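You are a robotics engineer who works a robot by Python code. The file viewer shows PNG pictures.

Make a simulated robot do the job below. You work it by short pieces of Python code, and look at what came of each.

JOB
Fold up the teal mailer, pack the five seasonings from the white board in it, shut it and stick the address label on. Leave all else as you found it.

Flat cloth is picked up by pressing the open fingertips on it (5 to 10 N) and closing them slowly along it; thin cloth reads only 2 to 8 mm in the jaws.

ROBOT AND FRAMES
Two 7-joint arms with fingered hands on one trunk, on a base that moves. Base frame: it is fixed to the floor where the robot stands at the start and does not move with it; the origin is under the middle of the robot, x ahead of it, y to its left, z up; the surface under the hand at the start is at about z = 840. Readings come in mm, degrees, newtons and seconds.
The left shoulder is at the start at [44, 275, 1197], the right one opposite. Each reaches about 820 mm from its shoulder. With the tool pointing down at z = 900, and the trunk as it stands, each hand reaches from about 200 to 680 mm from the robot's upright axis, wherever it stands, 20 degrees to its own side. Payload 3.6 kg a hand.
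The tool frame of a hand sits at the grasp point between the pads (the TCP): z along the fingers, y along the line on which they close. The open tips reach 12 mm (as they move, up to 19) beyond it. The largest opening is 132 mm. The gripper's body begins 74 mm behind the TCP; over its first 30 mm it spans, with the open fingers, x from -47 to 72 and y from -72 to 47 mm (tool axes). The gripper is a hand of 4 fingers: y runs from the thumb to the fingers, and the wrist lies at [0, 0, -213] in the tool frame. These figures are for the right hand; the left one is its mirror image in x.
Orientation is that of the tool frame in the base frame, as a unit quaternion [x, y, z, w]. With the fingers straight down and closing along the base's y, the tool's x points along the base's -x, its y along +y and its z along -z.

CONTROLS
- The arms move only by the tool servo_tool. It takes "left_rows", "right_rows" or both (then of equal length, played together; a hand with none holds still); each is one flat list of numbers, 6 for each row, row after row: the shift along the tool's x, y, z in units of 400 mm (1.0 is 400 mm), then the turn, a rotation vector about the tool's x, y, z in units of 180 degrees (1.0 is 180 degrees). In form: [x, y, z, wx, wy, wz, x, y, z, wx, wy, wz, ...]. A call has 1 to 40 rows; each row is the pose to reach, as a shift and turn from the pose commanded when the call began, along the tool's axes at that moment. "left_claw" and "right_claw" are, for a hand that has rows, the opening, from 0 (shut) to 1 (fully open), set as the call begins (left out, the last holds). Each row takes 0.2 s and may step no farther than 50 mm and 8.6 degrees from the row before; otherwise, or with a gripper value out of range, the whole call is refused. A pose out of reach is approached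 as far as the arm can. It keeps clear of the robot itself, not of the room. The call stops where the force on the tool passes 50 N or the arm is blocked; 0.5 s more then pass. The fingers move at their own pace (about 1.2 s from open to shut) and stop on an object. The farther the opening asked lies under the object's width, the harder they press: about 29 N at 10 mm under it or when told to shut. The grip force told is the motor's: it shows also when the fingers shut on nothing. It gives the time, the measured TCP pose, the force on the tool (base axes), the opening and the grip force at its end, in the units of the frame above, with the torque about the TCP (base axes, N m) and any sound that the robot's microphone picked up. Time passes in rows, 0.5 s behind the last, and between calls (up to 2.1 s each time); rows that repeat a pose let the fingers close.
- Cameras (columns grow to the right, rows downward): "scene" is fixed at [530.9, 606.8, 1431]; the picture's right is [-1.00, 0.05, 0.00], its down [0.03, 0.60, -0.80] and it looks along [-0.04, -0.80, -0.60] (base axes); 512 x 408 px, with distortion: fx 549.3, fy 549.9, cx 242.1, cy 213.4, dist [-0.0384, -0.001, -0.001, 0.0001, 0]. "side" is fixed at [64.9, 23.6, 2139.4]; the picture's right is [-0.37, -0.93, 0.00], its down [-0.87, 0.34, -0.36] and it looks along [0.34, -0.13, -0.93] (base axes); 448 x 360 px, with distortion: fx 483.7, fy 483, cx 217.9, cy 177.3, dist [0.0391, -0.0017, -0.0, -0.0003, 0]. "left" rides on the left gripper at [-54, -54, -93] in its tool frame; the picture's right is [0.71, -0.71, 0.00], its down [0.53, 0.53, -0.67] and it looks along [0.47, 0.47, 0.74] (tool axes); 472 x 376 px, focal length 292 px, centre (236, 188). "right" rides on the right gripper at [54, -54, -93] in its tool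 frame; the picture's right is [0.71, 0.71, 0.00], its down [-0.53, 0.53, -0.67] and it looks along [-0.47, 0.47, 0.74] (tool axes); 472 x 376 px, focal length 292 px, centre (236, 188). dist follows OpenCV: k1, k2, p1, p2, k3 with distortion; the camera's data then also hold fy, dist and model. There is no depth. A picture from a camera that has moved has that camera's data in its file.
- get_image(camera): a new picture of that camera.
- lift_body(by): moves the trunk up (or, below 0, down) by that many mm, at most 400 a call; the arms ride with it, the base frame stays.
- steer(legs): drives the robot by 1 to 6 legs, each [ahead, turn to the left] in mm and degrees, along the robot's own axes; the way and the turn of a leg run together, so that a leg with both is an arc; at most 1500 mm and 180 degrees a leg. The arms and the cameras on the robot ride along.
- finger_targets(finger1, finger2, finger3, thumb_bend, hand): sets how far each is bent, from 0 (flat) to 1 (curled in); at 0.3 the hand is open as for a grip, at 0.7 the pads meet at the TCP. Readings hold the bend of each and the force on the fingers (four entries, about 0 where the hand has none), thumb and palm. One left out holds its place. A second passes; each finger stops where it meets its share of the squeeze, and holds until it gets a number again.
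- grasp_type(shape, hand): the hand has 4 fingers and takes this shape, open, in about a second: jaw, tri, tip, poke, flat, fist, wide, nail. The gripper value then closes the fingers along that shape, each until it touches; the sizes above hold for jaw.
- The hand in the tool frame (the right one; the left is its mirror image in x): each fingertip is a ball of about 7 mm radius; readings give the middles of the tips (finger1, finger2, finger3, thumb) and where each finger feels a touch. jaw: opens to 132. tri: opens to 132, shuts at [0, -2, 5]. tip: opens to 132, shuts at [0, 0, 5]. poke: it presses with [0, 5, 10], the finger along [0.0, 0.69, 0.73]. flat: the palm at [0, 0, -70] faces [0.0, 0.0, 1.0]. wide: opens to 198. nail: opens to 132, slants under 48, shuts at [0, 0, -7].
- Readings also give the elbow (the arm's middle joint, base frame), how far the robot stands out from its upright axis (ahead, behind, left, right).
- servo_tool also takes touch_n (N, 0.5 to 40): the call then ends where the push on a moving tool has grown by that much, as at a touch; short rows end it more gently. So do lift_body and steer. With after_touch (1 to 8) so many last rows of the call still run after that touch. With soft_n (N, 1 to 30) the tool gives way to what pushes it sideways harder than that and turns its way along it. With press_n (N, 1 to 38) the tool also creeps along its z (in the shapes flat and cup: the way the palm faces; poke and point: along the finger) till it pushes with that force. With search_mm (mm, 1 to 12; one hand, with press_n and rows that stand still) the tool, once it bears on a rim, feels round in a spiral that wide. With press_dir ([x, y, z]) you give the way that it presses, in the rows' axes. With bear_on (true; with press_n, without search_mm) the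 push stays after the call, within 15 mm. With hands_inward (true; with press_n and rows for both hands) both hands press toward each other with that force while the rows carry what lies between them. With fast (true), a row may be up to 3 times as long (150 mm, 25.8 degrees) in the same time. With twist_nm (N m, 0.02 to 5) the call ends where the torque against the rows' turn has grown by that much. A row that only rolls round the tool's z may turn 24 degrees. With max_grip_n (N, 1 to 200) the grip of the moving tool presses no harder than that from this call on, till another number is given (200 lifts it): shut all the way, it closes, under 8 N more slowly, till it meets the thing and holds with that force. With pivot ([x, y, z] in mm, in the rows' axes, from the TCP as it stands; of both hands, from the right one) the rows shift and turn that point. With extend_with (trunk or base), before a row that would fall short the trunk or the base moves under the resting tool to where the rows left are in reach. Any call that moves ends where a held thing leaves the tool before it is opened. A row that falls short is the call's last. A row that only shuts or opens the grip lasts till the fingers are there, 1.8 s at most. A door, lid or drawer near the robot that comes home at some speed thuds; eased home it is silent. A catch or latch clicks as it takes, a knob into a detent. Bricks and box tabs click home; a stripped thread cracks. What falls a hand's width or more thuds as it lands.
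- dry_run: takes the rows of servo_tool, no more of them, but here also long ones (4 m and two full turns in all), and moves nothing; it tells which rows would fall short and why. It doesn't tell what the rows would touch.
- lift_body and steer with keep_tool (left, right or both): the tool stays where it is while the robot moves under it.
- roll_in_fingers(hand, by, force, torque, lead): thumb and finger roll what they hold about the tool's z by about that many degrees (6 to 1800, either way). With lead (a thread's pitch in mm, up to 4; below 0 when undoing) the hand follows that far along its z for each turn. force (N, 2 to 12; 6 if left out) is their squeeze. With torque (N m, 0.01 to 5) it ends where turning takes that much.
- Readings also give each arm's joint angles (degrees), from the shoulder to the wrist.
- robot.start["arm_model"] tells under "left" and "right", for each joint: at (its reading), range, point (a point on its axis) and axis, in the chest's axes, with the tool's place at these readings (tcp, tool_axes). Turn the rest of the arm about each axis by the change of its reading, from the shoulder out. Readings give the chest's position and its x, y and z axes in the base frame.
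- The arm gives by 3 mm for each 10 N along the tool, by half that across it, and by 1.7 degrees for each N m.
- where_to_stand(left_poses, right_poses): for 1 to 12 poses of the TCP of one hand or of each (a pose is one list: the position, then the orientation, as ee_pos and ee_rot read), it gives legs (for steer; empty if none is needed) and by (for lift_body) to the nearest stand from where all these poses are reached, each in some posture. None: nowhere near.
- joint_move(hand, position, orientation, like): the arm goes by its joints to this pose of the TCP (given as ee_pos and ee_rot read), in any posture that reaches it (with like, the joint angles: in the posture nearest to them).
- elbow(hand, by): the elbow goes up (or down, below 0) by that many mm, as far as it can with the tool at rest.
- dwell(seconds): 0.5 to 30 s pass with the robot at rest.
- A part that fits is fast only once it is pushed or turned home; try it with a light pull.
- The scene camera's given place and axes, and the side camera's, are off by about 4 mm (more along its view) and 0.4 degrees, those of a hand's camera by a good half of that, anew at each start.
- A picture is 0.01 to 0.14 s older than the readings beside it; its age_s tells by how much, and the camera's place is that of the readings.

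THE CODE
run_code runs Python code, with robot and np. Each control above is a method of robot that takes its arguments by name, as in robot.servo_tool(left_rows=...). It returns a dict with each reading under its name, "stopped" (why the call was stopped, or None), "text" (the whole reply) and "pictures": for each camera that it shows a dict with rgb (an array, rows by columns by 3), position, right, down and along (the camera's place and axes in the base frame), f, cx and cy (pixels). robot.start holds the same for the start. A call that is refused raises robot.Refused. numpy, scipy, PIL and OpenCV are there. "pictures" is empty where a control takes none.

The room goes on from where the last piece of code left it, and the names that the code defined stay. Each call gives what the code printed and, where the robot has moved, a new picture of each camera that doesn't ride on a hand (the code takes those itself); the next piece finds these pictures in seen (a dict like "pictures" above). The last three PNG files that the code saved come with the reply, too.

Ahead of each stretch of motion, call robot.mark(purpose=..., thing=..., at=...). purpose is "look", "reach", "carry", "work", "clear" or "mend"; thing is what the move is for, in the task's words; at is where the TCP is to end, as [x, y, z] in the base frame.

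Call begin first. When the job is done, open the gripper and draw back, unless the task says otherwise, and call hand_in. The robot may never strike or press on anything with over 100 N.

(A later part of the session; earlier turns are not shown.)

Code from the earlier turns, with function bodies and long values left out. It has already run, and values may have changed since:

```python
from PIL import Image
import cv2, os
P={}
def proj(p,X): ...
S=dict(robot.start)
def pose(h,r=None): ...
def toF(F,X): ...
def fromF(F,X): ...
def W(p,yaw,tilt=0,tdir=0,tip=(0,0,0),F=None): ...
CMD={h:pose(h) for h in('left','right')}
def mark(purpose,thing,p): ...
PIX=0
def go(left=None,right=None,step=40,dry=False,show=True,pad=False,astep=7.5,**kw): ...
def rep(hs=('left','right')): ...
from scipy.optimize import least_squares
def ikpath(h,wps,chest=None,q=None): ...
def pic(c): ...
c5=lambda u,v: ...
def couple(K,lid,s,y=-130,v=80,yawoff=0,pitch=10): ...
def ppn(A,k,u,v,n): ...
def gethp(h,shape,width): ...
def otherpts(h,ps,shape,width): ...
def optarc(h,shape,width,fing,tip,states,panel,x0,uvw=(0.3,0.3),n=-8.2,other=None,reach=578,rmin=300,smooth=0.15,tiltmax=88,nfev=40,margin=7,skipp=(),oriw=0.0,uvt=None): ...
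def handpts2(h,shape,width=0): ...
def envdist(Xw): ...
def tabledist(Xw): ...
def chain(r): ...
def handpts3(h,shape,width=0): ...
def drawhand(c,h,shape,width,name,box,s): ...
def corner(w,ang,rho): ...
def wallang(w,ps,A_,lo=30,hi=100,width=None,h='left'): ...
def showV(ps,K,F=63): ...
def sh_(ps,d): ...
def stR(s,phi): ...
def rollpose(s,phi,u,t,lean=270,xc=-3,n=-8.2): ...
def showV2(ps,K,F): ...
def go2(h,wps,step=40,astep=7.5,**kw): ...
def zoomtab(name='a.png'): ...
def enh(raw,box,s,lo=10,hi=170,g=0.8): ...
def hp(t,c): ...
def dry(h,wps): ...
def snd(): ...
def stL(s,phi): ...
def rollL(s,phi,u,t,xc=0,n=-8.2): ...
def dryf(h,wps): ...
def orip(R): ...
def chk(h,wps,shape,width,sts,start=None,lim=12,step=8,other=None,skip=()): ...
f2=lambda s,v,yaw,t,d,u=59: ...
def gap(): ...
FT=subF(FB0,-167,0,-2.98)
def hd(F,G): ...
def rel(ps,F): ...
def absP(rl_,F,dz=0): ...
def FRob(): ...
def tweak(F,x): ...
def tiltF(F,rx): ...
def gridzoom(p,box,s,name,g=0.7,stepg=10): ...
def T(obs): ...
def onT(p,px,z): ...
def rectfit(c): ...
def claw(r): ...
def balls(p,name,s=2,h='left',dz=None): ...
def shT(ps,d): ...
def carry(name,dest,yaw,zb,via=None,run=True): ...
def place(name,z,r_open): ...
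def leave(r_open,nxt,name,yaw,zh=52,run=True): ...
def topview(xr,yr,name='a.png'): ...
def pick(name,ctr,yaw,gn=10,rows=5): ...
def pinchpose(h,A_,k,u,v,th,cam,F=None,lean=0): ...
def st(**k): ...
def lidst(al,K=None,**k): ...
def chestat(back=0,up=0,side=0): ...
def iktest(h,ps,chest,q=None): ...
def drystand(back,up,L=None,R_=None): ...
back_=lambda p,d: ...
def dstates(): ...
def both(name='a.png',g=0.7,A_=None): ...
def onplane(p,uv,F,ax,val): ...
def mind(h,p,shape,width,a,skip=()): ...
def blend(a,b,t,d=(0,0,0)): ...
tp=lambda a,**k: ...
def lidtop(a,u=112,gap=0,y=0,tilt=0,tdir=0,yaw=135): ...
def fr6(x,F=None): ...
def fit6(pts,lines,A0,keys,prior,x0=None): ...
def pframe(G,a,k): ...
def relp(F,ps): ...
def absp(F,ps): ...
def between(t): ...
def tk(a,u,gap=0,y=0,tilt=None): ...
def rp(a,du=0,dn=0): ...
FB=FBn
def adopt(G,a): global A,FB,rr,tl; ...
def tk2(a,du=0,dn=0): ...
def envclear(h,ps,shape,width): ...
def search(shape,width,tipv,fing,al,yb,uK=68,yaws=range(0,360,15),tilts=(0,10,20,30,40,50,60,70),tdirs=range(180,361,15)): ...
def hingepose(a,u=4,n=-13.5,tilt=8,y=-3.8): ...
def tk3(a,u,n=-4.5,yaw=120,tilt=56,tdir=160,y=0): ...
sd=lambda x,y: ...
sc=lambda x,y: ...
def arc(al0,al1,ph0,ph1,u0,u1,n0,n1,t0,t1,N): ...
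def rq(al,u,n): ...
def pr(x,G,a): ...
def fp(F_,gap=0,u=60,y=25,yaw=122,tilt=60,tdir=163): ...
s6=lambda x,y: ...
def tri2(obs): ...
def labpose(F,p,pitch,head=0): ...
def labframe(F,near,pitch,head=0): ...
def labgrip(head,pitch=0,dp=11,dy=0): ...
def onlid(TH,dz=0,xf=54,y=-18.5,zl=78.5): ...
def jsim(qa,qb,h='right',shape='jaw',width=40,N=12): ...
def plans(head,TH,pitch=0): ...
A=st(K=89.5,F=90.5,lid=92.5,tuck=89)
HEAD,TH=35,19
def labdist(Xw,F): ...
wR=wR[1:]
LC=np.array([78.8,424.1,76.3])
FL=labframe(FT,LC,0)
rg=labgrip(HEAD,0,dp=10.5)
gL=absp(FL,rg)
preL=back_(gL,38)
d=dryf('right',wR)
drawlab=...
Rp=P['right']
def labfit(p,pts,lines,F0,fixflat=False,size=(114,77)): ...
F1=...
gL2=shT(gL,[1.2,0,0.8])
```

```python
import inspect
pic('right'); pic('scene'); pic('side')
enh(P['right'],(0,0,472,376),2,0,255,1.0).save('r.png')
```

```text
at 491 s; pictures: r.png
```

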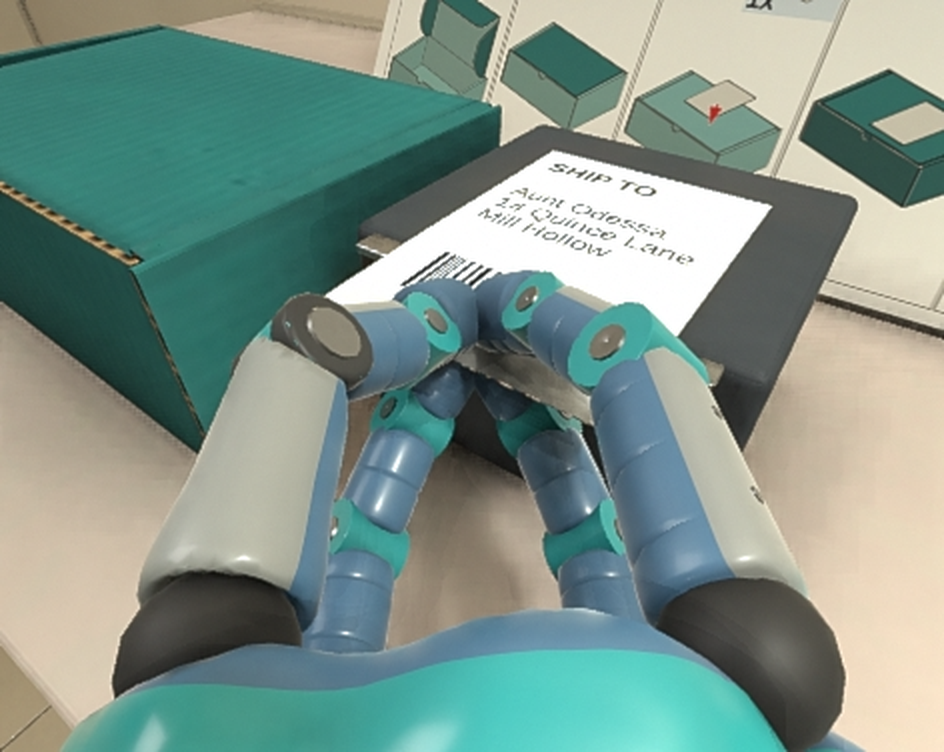

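```python
print(S['text'])
rep()
enh(P['scene'],(0,0,512,408),2,0,255,1.0).save('s.png')
enh(P['side'],(0,100,224,300),5,0,255,1.0).save('d.png')
enh(P['right'],(130,100,380,260),4,0,255,0.8).save('r.png')
```

```text
time: 491.0
left_ee_pos: [505.9, 278.5, 933.2]
left_ee_rot: [-0.056, 0.866, -0.354, 0.348]
left_contact_force: [0.1, -0.1, -0.4]
left_mean force: [0.11, 0.05, -0.09]
left_wrist_torque: [0.0, 0.03, 0.01]
left_grip_width: 0.0
left_gripper_force: 0.0
left_shape: poke
left_bend: [0.77, 0.77, 0.77, 0.91]
left_finger forces: [0.0, 0.0, 0.0, 0.0, 0.1, 0.0]
left_fingertips: [[-19.3, 0.0, -27.6], [-0.5, 18.6, -27.2], [19.2, 0.4, -27.3], [0.3, -0.4, 5.2]]
left_joint angles: [94.7, 21.2, -102.1, 130.1, -160.4, 94.3, 80.7]
left_elbow: [583.4, 541.1, 1166.8]
right_ee_pos: [476.6, 46.8, 914.3]
right_ee_rot: [0.676, -0.203, 0.625, -0.333]
right_contact_force: [1.6, 0.2, 2.0]
right_mean force: [0.26, 0.09, 1.14]
right_wrist_torque: [0.0, -0.01, -0.04]
right_grip_width: 1.3
right_gripper_force: 12.3
right_shape: jaw
right_bend: [0.7, 0.7, 0.7, 0.69]
right_finger forces: [11.9, 0.1, 0.0, 0.0, 10.6, 0.0]
right_fingertips: [[6.6, 0.2, 5.1], [0.1, 6.9, 4.6], [-5.7, -0.3, 5.0], [-0.7, -7.3, 4.3]]
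right_touch: [[4.2, 0.4, 4.8], -, -, [-1.4, -4.4, 4.7]]
right_joint angles: [0.5, 55.7, -29.5, 122.1, -67.9, -9.5, -112.0]
right_elbow: [-7.7, -73.0, 951.8]
right joints allow a turn about the tool's z of: [360.0, -80.0]
trunk travel left (down, up): [-418.0, 258.0]
robot x, y, heading: [153.2, 438.4, -22.6]
stands out: [468.0, 258.0, 349.0, 611.0]
chest position: [157.0, 434.9, 1141.1]
chest axes: [[0.9229, -0.3837, -0.0317], [0.3838, 0.9234, -0.0002], [0.0293, -0.012, 0.9995]]
stops so far: 1, the hardest at 54 N
t 491.0 stopped None
left tcpB [-118.9   20.9   93.2] F_B [ 0.1 -0.  -0.4] w 0.0 ff [0.0, 0.0, 0.0, 0.0, 0.1, 0.0] err [-1.5  2.3  0.7] roterr [-0.   0.5  0.4]
   tips [[-131.4, 39.9, 118.1], [-144.4, 41.7, 95.1], [-151.8, 15.9, 96.0], [-114.7, 19.2, 90.7]] q [94.7, 21.2, -102.1, 130.1, -160.4, 94.3, 80.7]
right tcpB [ -47.4 -201.4   74.3] F_B [1.4 0.9 2. ] w 1.3 ff [11.9, 0.1, 0.0, 0.0, 10.6, 0.0] err [-0.7 -1.3 -2.8] roterr [-0.1 -0.3 -0.1]
   tips [[-40.4, -202.2, 78.9], [-40.7, -202.6, 69.5], [-45.8, -195.0, 70.5], [-47.3, -194.3, 79.0]] q [0.5, 55.7, -29.5, 122.1, -67.9, -9.5, -112.0]
  >> right_touch: [[4.2, 0.4, 4.8], -, -, [-1.4, -4.4, 4.7]]
at 491 s; pictures: s.png, d.png, r.png
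```

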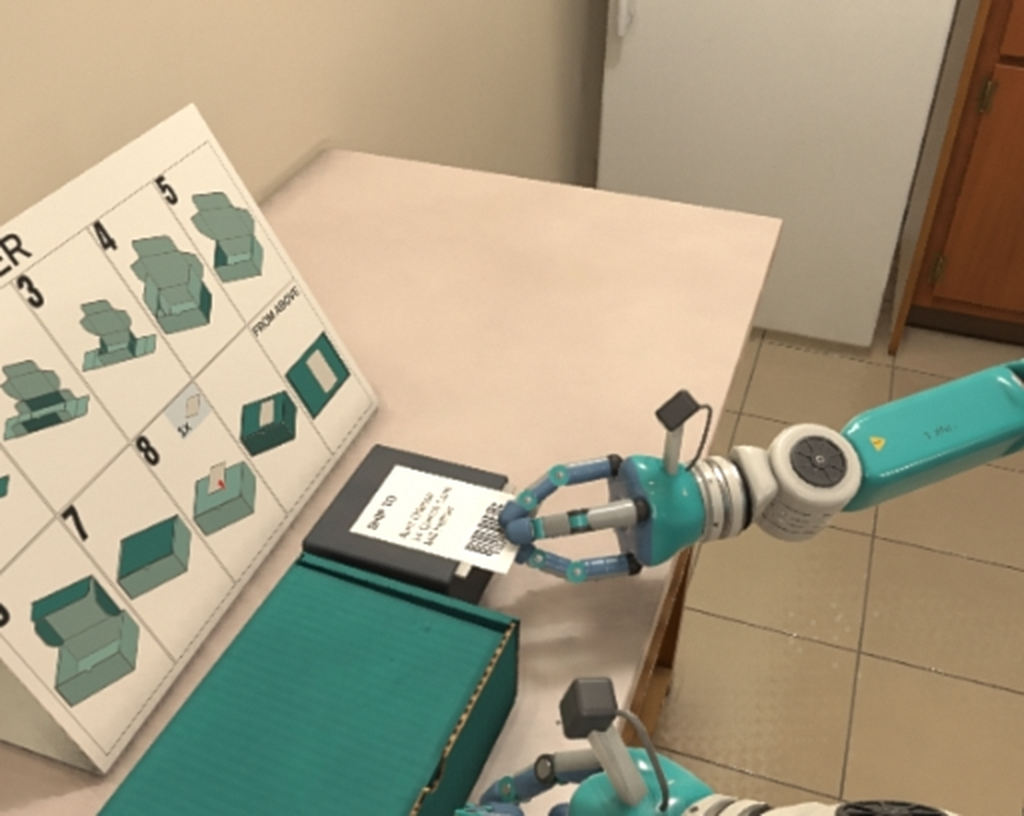

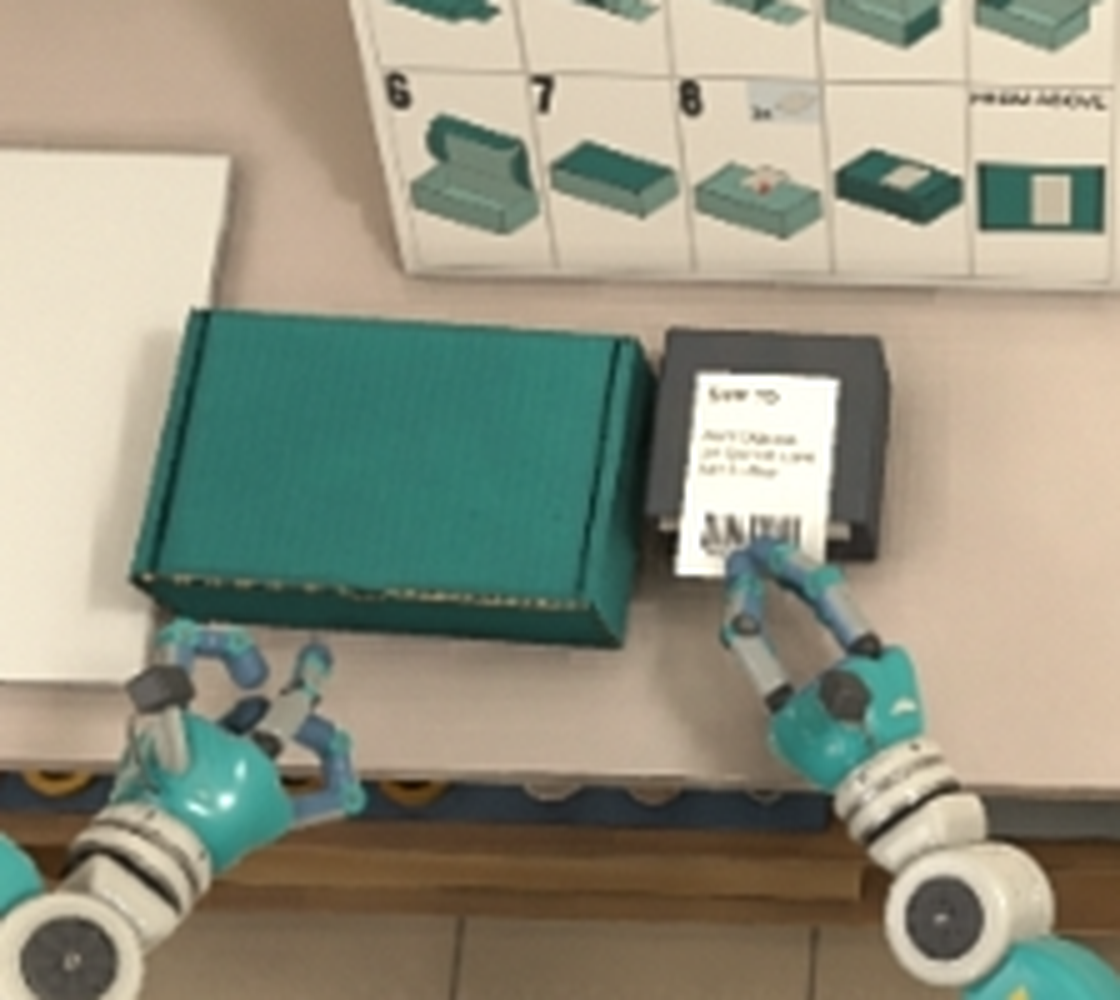

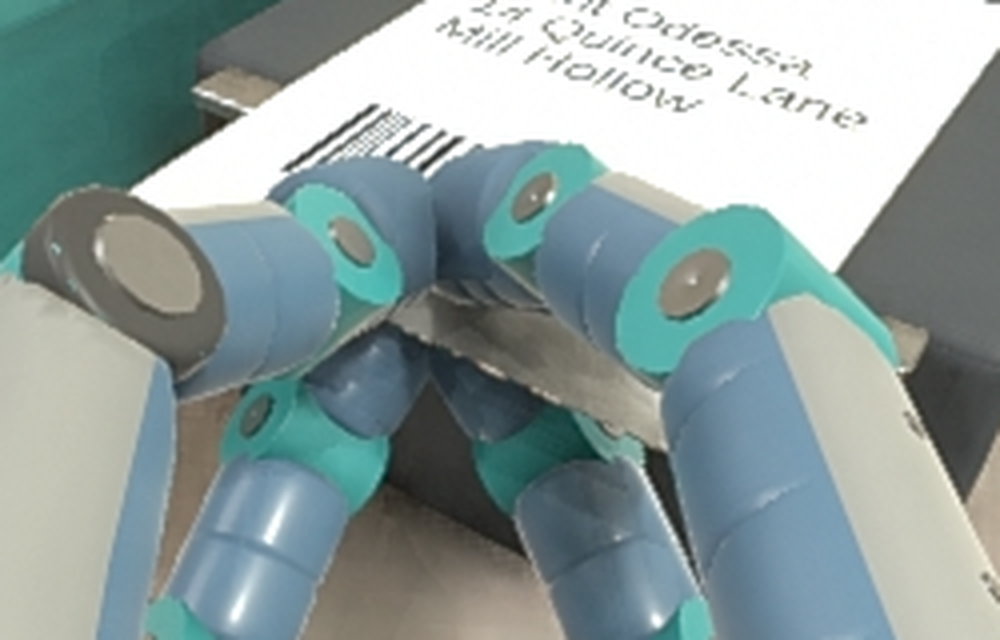

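```python
r=robot.get_image(camera='right'); print(r['text']); print([k for k in r.keys()])
```

```text
taken
['stopped', 'text', 'taken', 'pictures']
at 491 s; pictures: none, as the robot has not moved
```

```python
up1=shT(gL2,[-3,0,20])
mark('carry','address label',up1[0])
r=go(right=[(*shT(gL2,[-1,0,8]),2.0),(*up1,4.0)])
pic('right'); enh(P['right'],(0,0,472,376),2,0,255,1.0).save('r.png')
print(S['text'])
```

```text
t 493.1 stopped None
right tcpB [ -51.6 -201.1   94.6] F_B [-0.7  1.5  0.5] w 2.3 ff [8.9, 11.5, 11.0, 0.1, 8.6, 0.1] err [-1.9 -1.  -2.5] roterr [-0.1 -0.3 -0.1]
   tips [[-44.6, -202.0, 99.2], [-44.9, -202.4, 89.8], [-50.0, -194.8, 90.8], [-50.7, -194.9, 99.5]] q [3.4, 61.5, -32.7, 125.8, -61.6, -14.6, -114.0]
  >> right_touch: [[2.4, 1.9, 4.8], [-0.3, 3.3, 4.9], [-2.6, -0.8, 5.5], [-0.8, -2.8, 3.5]]
time: 493.1
left_ee_pos: [505.9, 278.3, 933.2]
left_ee_rot: [-0.056, 0.866, -0.354, 0.348]
left_contact_force: [-0.3, -0.1, -0.4]
left_wrist_torque: [0.01, 0.0, 0.05]
left_grip_width: 0.0
left_gripper_force: 0.0
left_shape: poke
left_bend: [0.77, 0.77, 0.77, 0.91]
left_finger forces: [0.0, 0.0, 0.1, 0.0, 0.0, 0.0]
left_fingertips: [[-19.3, 0.0, -27.6], [-0.5, 18.6, -27.2], [19.2, 0.4, -27.3], [0.3, -0.4, 5.2]]
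left_joint angles: [94.7, 21.2, -102.1, 130.1, -160.4, 94.3, 80.7]
left_elbow: [583.4, 541.1, 1166.8]
right_ee_pos: [472.9, 48.8, 934.6]
right_ee_rot: [0.676, -0.203, 0.625, -0.333]
right_contact_force: [0.0, 1.7, 0.5]
right_wrist_torque: [0.01, 0.05, 0.0]
right_grip_width: 2.3
right_gripper_force: 8.2
right_shape: jaw
right_bend: [0.7, 0.7, 0.7, 0.69]
right_finger forces: [8.9, 11.5, 11.0, 0.1, 8.6, 0.1]
right_fingertips: [[6.6, 0.2, 5.1], [0.1, 6.9, 4.6], [-5.7, -0.3, 5.0], [0.3, -6.7, 4.4]]
right_touch: [[2.4, 1.9, 4.8], [-0.3, 3.3, 4.9], [-2.6, -0.8, 5.5], [-0.8, -2.8, 3.5]]
right_joint angles: [3.4, 61.5, -32.7, 125.8, -61.6, -14.6, -114.0]
right_elbow: [-1.8, -95.9, 979.4]
right joints allow a turn about the tool's z of: [360.0, -80.0]
trunk travel left (down, up): [-418.0, 258.0]
robot x, y, heading: [153.2, 438.4, -22.6]
stands out: [465.0, 256.0, 348.0, 626.0]
chest position: [156.9, 434.7, 1141.1]
chest axes: [[0.9229, -0.3837, -0.0317], [0.3839, 0.9234, 0.0001], [0.0292, -0.0122, 0.9995]]
stops so far: 1, the hardest at 54 N
at 493 s; pictures: scene, side, r.png
```

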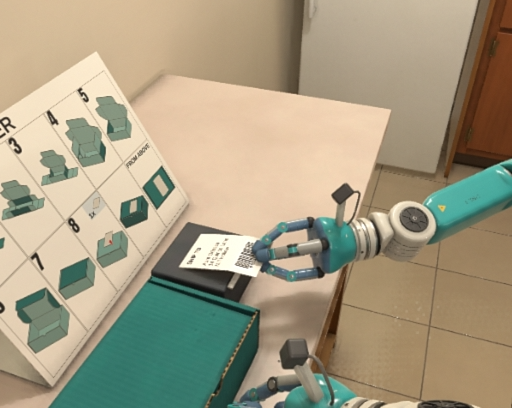

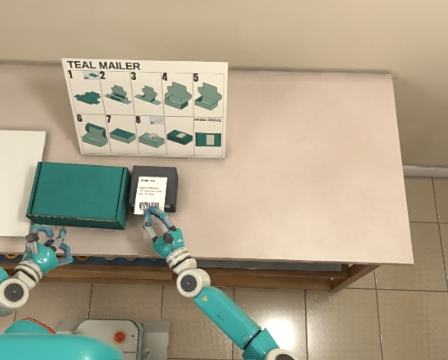

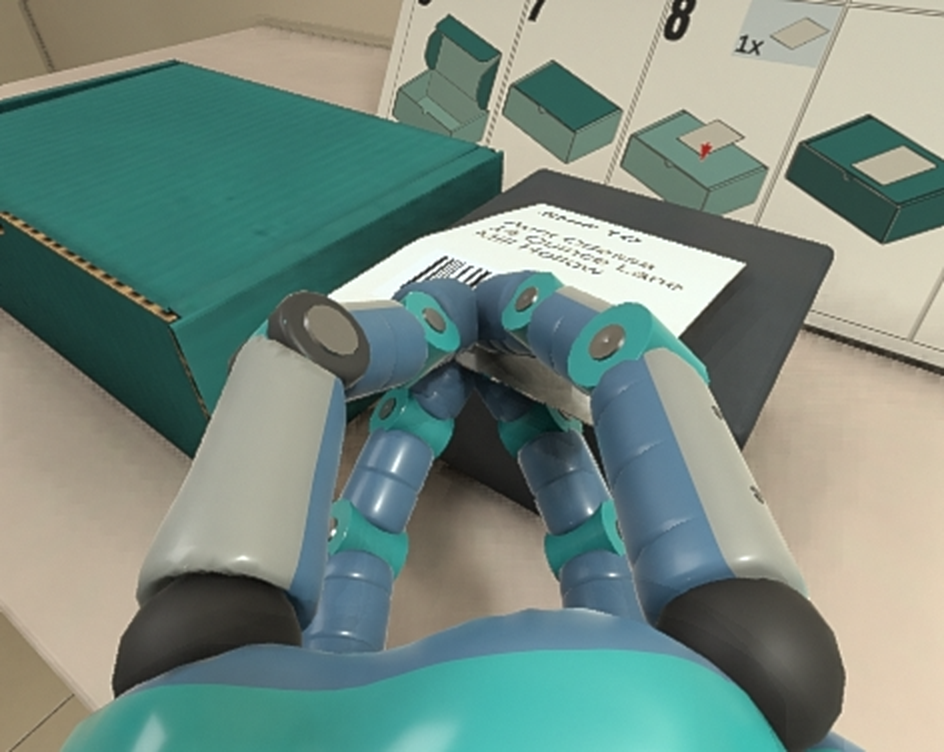

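```python
pic('scene'); pic('side')
enh(P['scene'],(140,210,300,310),7,0,255,1.0).save('s.png')
drawlab(P['side'],FL,'d.png',(120,155,190,235),12)
drawlab(P['right'],FL,'r.png',(140,70,420,230),4)
```

```text
at 493 s; pictures: s.png, d.png, r.png
```

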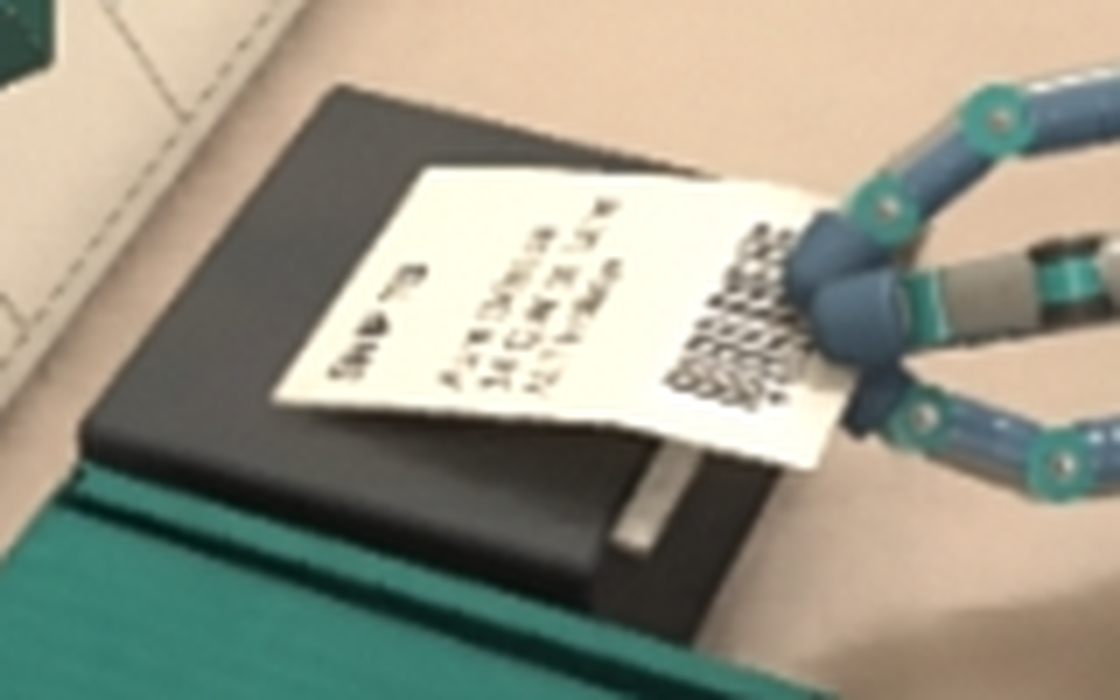

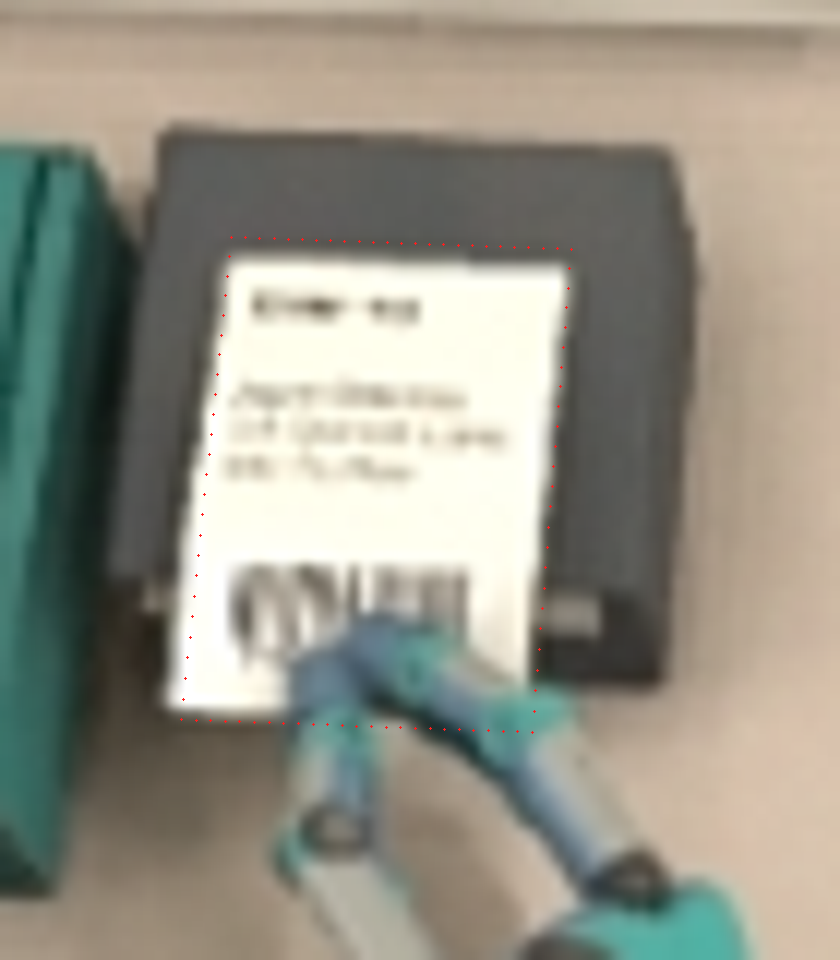

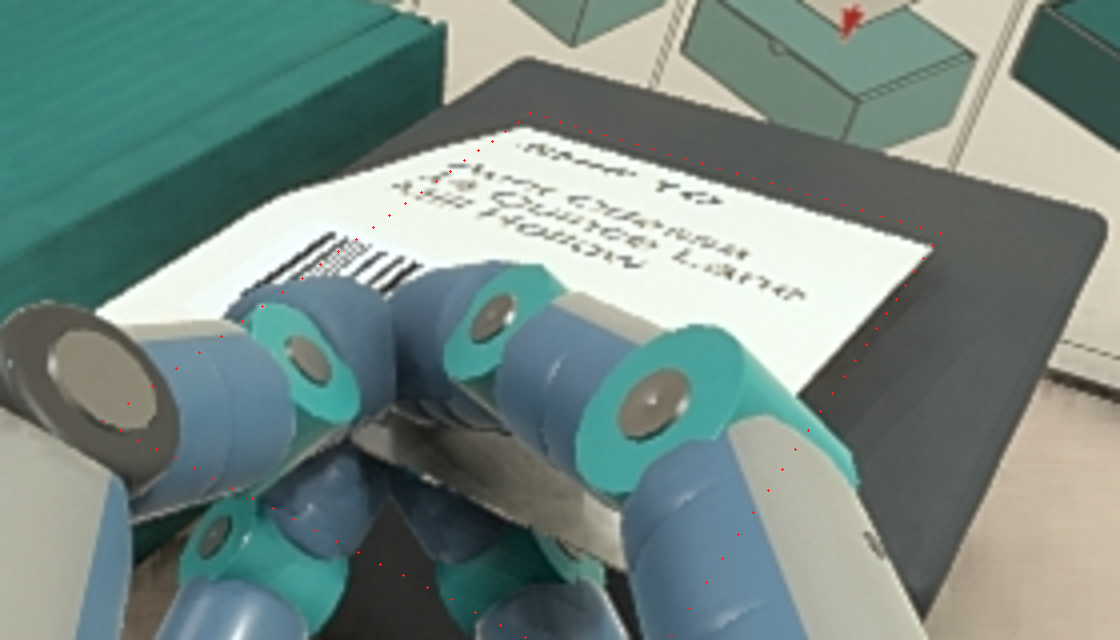

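```python
pl=absp(onlid(19,zl=79.5),rg)
print(toF(FB,gL2[0]),toF(FB,pl[0]))
w1=blend(gL2,pl,0.1,(0,0,52)); 
wC=[w1,blend(gL2,pl,0.35,(0,0,62)),blend(gL2,pl,0.75,(0,0,42)),sh_(pl,[0,0,20]),pl]
for w in wC: print(toF(FB,w[0]).round(1))
dryf('right',wC)
```

```text
[ -46.7 -200.    77.1] [-47.7 -21.4 114.5]
[ -46.8 -182.2  132.8]
[ -47.  -137.5  152.2]
[-47.5 -66.  147.2]
[-47.7 -21.4 134.5]
[-47.7 -21.4 114.5]
at 493 s; pictures: scene, side
```

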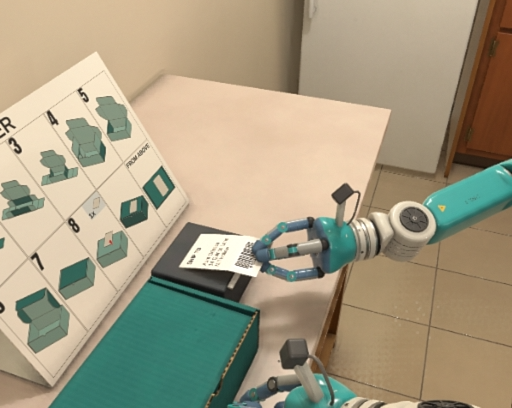

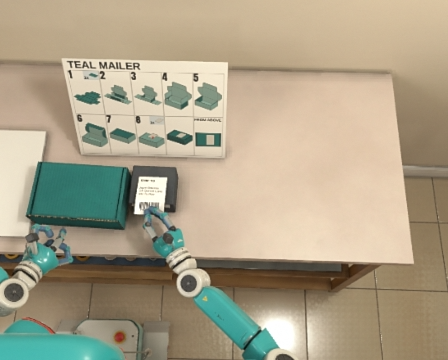

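```python
print(dryf('right',wC))
ikpath('right',wC)
chk('right',wC,'jaw',2,A,lim=25,other=(CMD['left'],'poke',0))
```

```text
every row is in reach
0 [  18.   71.  -45.  132.  -46.  -26. -119.] err 0 0 elbow [-412.   97.  194.]
1 [  36.   71.  -60.  137.  -28.  -39. -127.] err 0 0 elbow [-352.  107.  221.]
2 [  55.   59.  -74.  137.  -15.  -54. -129.] err 0 0 elbow [-271.  156.  227.]
3 [  64.   51.  -81.  133.  -10.  -61. -124.] err 0 0 elbow [-226.  200.  237.]
4 [  65.   50.  -86.  131.  -14.  -61. -120.] err 0 0 elbow [-223.  204.  238.]
0 [ -47. -182.  133.] table/f2b:-15 table/f2a:-12 table/f2c:-7 table/f3b:-7 table/f3c:-7 table/f2T:-3 table/f3T:-3 table/f3a:25
1 [ -47. -138.  152.] table/f2a:15 table/f2b:17 table/f3b:23
2 [-47. -66. 147.] 
3 [-48. -21. 135.] 
4 [-48. -21. 115.] F/f2a:10 F/f2b:12 lid/f2a:14 tuck/f2a:14 lid/f2b:15 tuck/f2b:16 F/f3b:19
at 493 s; pictures: scene, side
```

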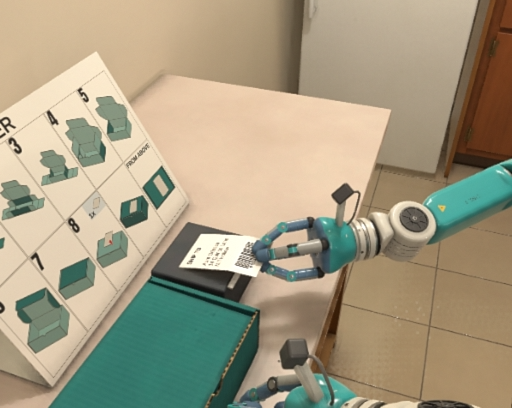

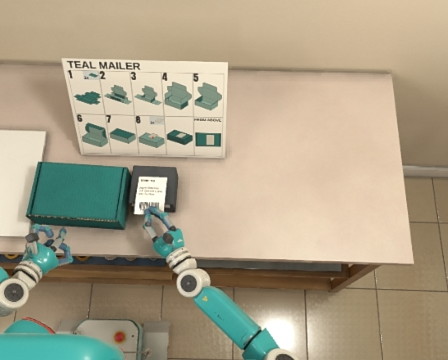

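```python
mark('carry','address label',w1[0])
r=go(right=[(*w1,10)])
pic('right'); pic('scene'); pic('side')
enh(P['right'],(0,0,472,376),2,0,255,1.0).save('r.png')
enh(P['scene'],(140,200,300,300),7,0,255,1.0).save('s.png')
```

```text
t 494.4 stopped None
right tcpB [ -48.5 -183.5  128.9] F_B [0.6 0.7 0.9] w 1.9 ff [8.6, 11.6, 11.0, 0.0, 8.3, 0.0] err [-1.8 -1.3 -3.9] roterr [-0.3 -0.5 -0.2]
   tips [[-41.0, -183.6, 133.0], [-42.0, -184.8, 123.9], [-47.1, -177.1, 125.0], [-47.4, -176.3, 133.1]] q [15.0, 69.5, -42.1, 132.0, -45.1, -24.8, -121.4]
  >> right_touch: [[4.0, 1.0, 4.6], [0.0, 3.2, 4.8], [-3.0, 0.3, 5.6], [-0.9, -4.7, 4.5]]
at 494 s; pictures: scene, side, r.png, s.png
```

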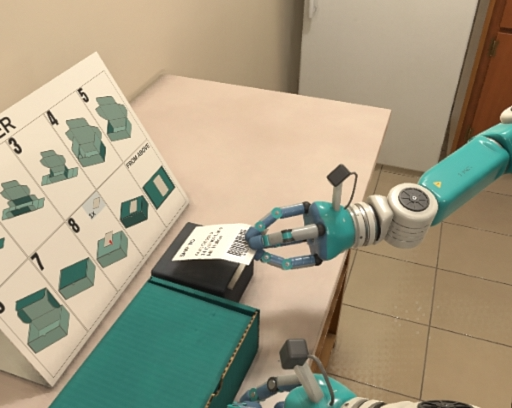

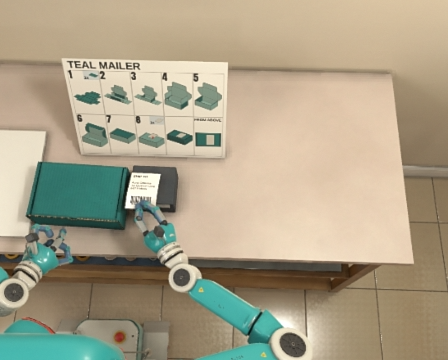

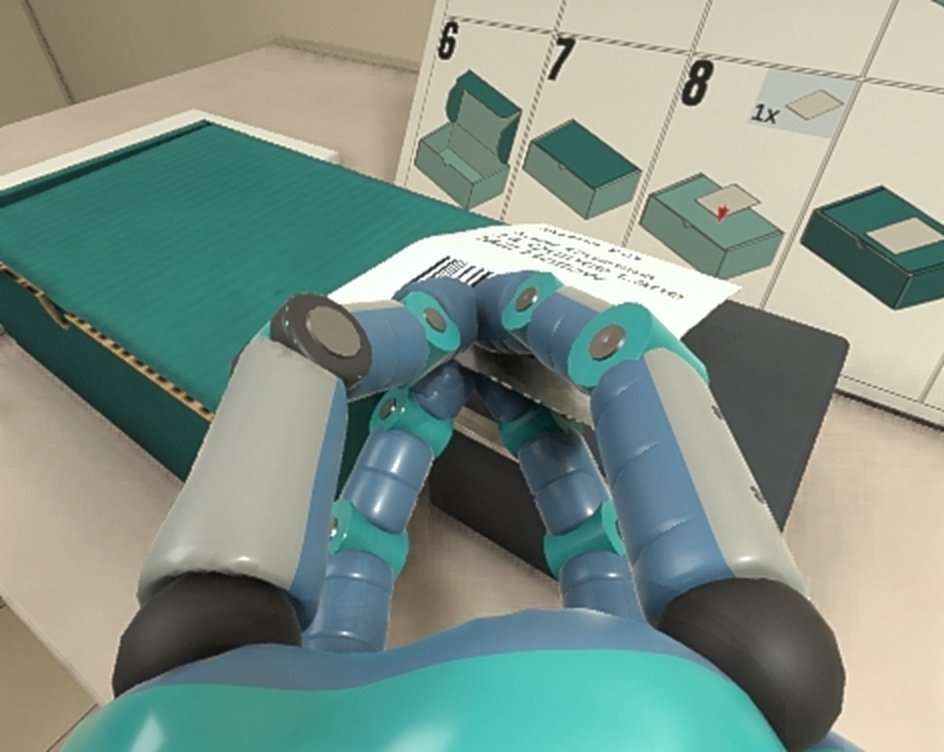

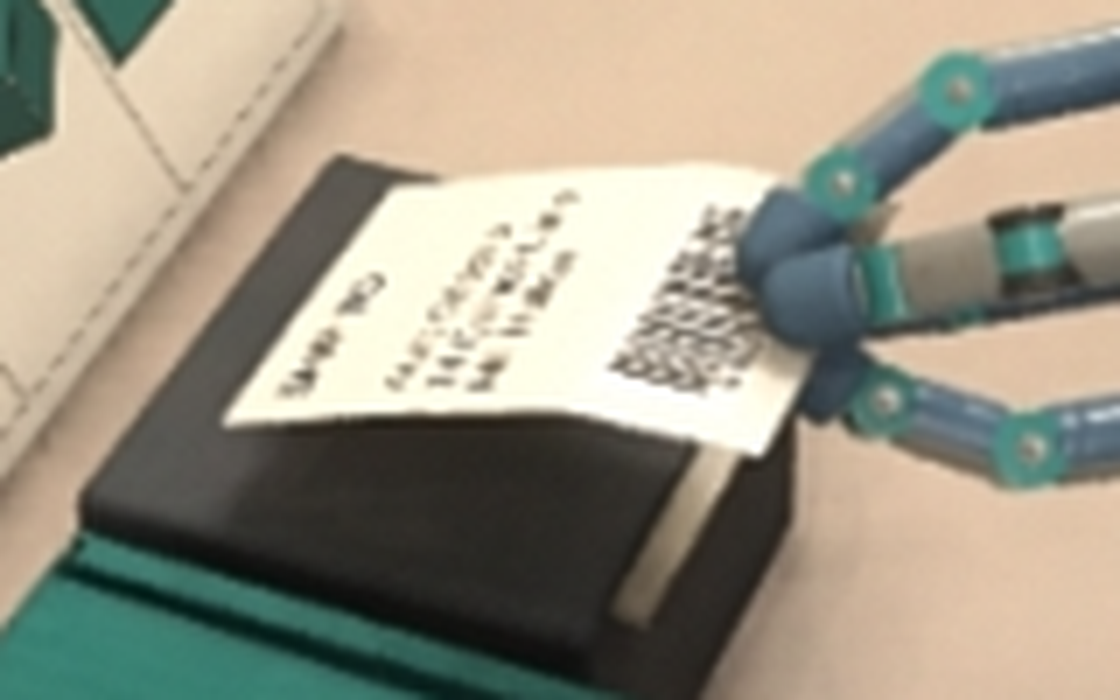

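```python
def labpt(F,a1,a2,u,v,L=114,Wd=77,h=(1/3,2/3)):
    s=u*L; s1,s2=h[0]*L,h[1]*L; x=min(s,s1); z=0
    if s>s1: d=min(s,s2)-s1; x+=d*np.cos(np.radians(a1)); z-=d*np.sin(np.radians(a1))
    if s>s2: d=s-s2; x+=d*np.cos(np.radians(a1+a2)); z-=d*np.sin(np.radians(a1+a2))
    return fromF(F,np.array([x,v*Wd/2,z]))
def labfit3(obs,F0,a0=(15,5),h=(1/3,2/3),reg=0.02):
    def res(x):
        F=fr6(x[:6],F0); out=[]
        for p,box,s,pts,lines in obs:
            f=lambda u,v:proj(p,labpt(F,x[6],x[7],u,v,h=h)); cv=lambda q:np.array(q)/s+np.array(box[:2])-0.5*PIX
            for uv,q in pts: out+=list(f(*uv)-cv(q))
            for a,b,q in lines:
                a1,a2=f(*a),f(*b); t=(a2-a1)/np.linalg.norm(a2-a1); out.append((cv(q)-a1)@np.array([t[1],-t[0]]))
        return np.r_[out,x[:6]*reg,(x[6:]-a0)*0.01]
    s=least_squares(res,np.r_[np.zeros(6),a0]); print(s.x.round(1),s.fun[:-8].round(1)); return fr6(s.x[:6],F0),s.x[6],s.x[7]
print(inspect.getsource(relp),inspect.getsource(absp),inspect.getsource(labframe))
def labnom(tp): # label frame implied by tool pose and rg
    R=tp[1]@rg[1].T; return tp[0]-R@rg[0],R
F0=labnom(pose('right'))
oS=(P['scene'],(140,200),7,[((1,1),(224,425)),((1,-1),(390,187)),((0,1),(760,456)),((1/3,1),(565,414)),((1/3,-1),(705,163)),((0,-1),(897,207))],[])
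oR=(P['right'],(0,0),2,[((1,-1),(742,287)),((1,1),(540,224)),((1/3,1),(418,240))],[((0,1),(1/3,1),(330,293)),((1/3,-1),(2/3,-1),(683,335)),((0,1),(0,-1),(465,362)),((0,1),(0,-1),(588,423))])
for ob in ([oS],[oR],[oS,oR]):
    F1,a1,a2=labfit3(ob,F0)
    print([toF(FB,labpt(F1,a1,a2,u,v)).round(1).tolist() for u,v in((0,1),(0,-1),(1,1),(1,-1))])
```

```text
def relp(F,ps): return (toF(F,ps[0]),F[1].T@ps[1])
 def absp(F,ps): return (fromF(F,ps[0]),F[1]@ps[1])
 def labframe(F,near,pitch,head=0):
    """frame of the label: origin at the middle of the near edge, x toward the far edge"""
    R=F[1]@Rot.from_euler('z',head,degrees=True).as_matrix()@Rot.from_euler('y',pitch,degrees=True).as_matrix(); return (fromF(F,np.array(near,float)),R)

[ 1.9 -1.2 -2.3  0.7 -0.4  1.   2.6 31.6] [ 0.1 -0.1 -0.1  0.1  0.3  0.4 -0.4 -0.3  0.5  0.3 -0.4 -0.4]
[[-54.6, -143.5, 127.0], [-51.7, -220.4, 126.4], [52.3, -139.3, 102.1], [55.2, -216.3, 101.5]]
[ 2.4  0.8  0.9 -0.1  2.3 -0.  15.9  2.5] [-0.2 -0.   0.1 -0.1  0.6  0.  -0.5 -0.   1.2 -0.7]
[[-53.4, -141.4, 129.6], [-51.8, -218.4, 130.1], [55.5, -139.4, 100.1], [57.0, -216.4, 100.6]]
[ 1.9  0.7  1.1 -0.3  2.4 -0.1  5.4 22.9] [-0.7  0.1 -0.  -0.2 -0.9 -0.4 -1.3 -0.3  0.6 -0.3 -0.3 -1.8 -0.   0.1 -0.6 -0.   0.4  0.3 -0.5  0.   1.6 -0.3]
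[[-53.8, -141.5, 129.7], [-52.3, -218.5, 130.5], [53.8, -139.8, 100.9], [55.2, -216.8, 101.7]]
at 494 s; pictures: none, as the robot has not moved
```

```python
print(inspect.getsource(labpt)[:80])
def labfit4(obs,F0,a0=(15,5),reg=0.02,L=114):
    def res(x):
        F=fr6(x[:6],F0); out=[]; h=(x[8],x[9])
        for p,box,s,pts,lines in obs:
            U=lambda u:{'h1':h[0],'h2':h[1]}.get(u,u)
            f=lambda u,v:proj(p,labpt(F,x[6],x[7],U(u),v,h=h,L=L)); cv=lambda q:np.array(q)/s+np.array(box[:2])-0.5*PIX
            for uv,q in pts: out+=list(f(*uv)-cv(q))
            for a,b,q in lines:
                a1,a2=f(*a),f(*b); t=(a2-a1)/np.linalg.norm(a2-a1); out.append((cv(q)-a1)@np.array([t[1],-t[0]]))
        return np.r_[out,x[:6]*reg,(x[6:8]-a0)*0.01,(x[8:]-[.38,.7])*1]
    s=least_squares(res,np.r_[np.zeros(6),a0,.38,.7]); print(s.x.round(2),s.fun[:-10].round(1)); return fr6(s.x[:6],F0),s.x[6],s.x[7],tuple(s.x[8:])
oS=(P['scene'],(140,200),7,[((1,1),(224,425)),((1,-1),(390,187)),((0,1),(760,456)),(('h1',1),(565,414)),(('h1',-1),(705,163)),((0,-1),(897,207)),(('h2',1),(370,412))],[])
oR=(P['right'],(0,0),2,[((1,-1),(742,287)),((1,1),(540,224)),(('h1',1),(418,240))],[((0,1),('h1',1),(330,293)),(('h1',-1),('h2',-1),(683,335)),((0,1),(0,-1),(465,362)),((0,1),(0,-1),(588,423))])
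for ob in ([oS],[oR],[oS,oR]):
    F1,a1,a2,hh=labfit4(ob,F0)
    print([toF(FB,labpt(F1,a1,a2,u,v,h=hh)).round(1).tolist() for u,v in((0,1),(0,-1),(1,1),(1,-1))])
enh(P['right'],(150,90,390,230),5,100,255,2.0).save('r.png')
enh(P['scene'],(160,210,280,280),10,60,255,1.6).save('s.png')
```

```text
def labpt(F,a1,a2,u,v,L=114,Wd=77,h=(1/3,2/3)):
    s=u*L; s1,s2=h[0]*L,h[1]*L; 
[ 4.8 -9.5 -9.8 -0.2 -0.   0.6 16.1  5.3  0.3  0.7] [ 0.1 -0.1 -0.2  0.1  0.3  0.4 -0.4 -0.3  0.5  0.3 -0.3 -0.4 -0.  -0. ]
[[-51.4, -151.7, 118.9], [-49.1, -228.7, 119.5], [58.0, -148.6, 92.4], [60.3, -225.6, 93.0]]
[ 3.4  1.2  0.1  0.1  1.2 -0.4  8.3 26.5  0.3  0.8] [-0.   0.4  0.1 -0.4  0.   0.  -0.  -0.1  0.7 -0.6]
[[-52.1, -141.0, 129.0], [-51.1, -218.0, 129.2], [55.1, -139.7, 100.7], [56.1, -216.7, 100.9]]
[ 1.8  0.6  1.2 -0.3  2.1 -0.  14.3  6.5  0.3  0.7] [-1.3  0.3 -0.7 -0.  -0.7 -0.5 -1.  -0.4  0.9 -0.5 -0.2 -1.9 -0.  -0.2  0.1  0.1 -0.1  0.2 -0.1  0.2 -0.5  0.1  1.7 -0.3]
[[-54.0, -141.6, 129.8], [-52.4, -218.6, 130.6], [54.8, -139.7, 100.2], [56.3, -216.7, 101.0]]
at 494 s; pictures: r.png, s.png
```

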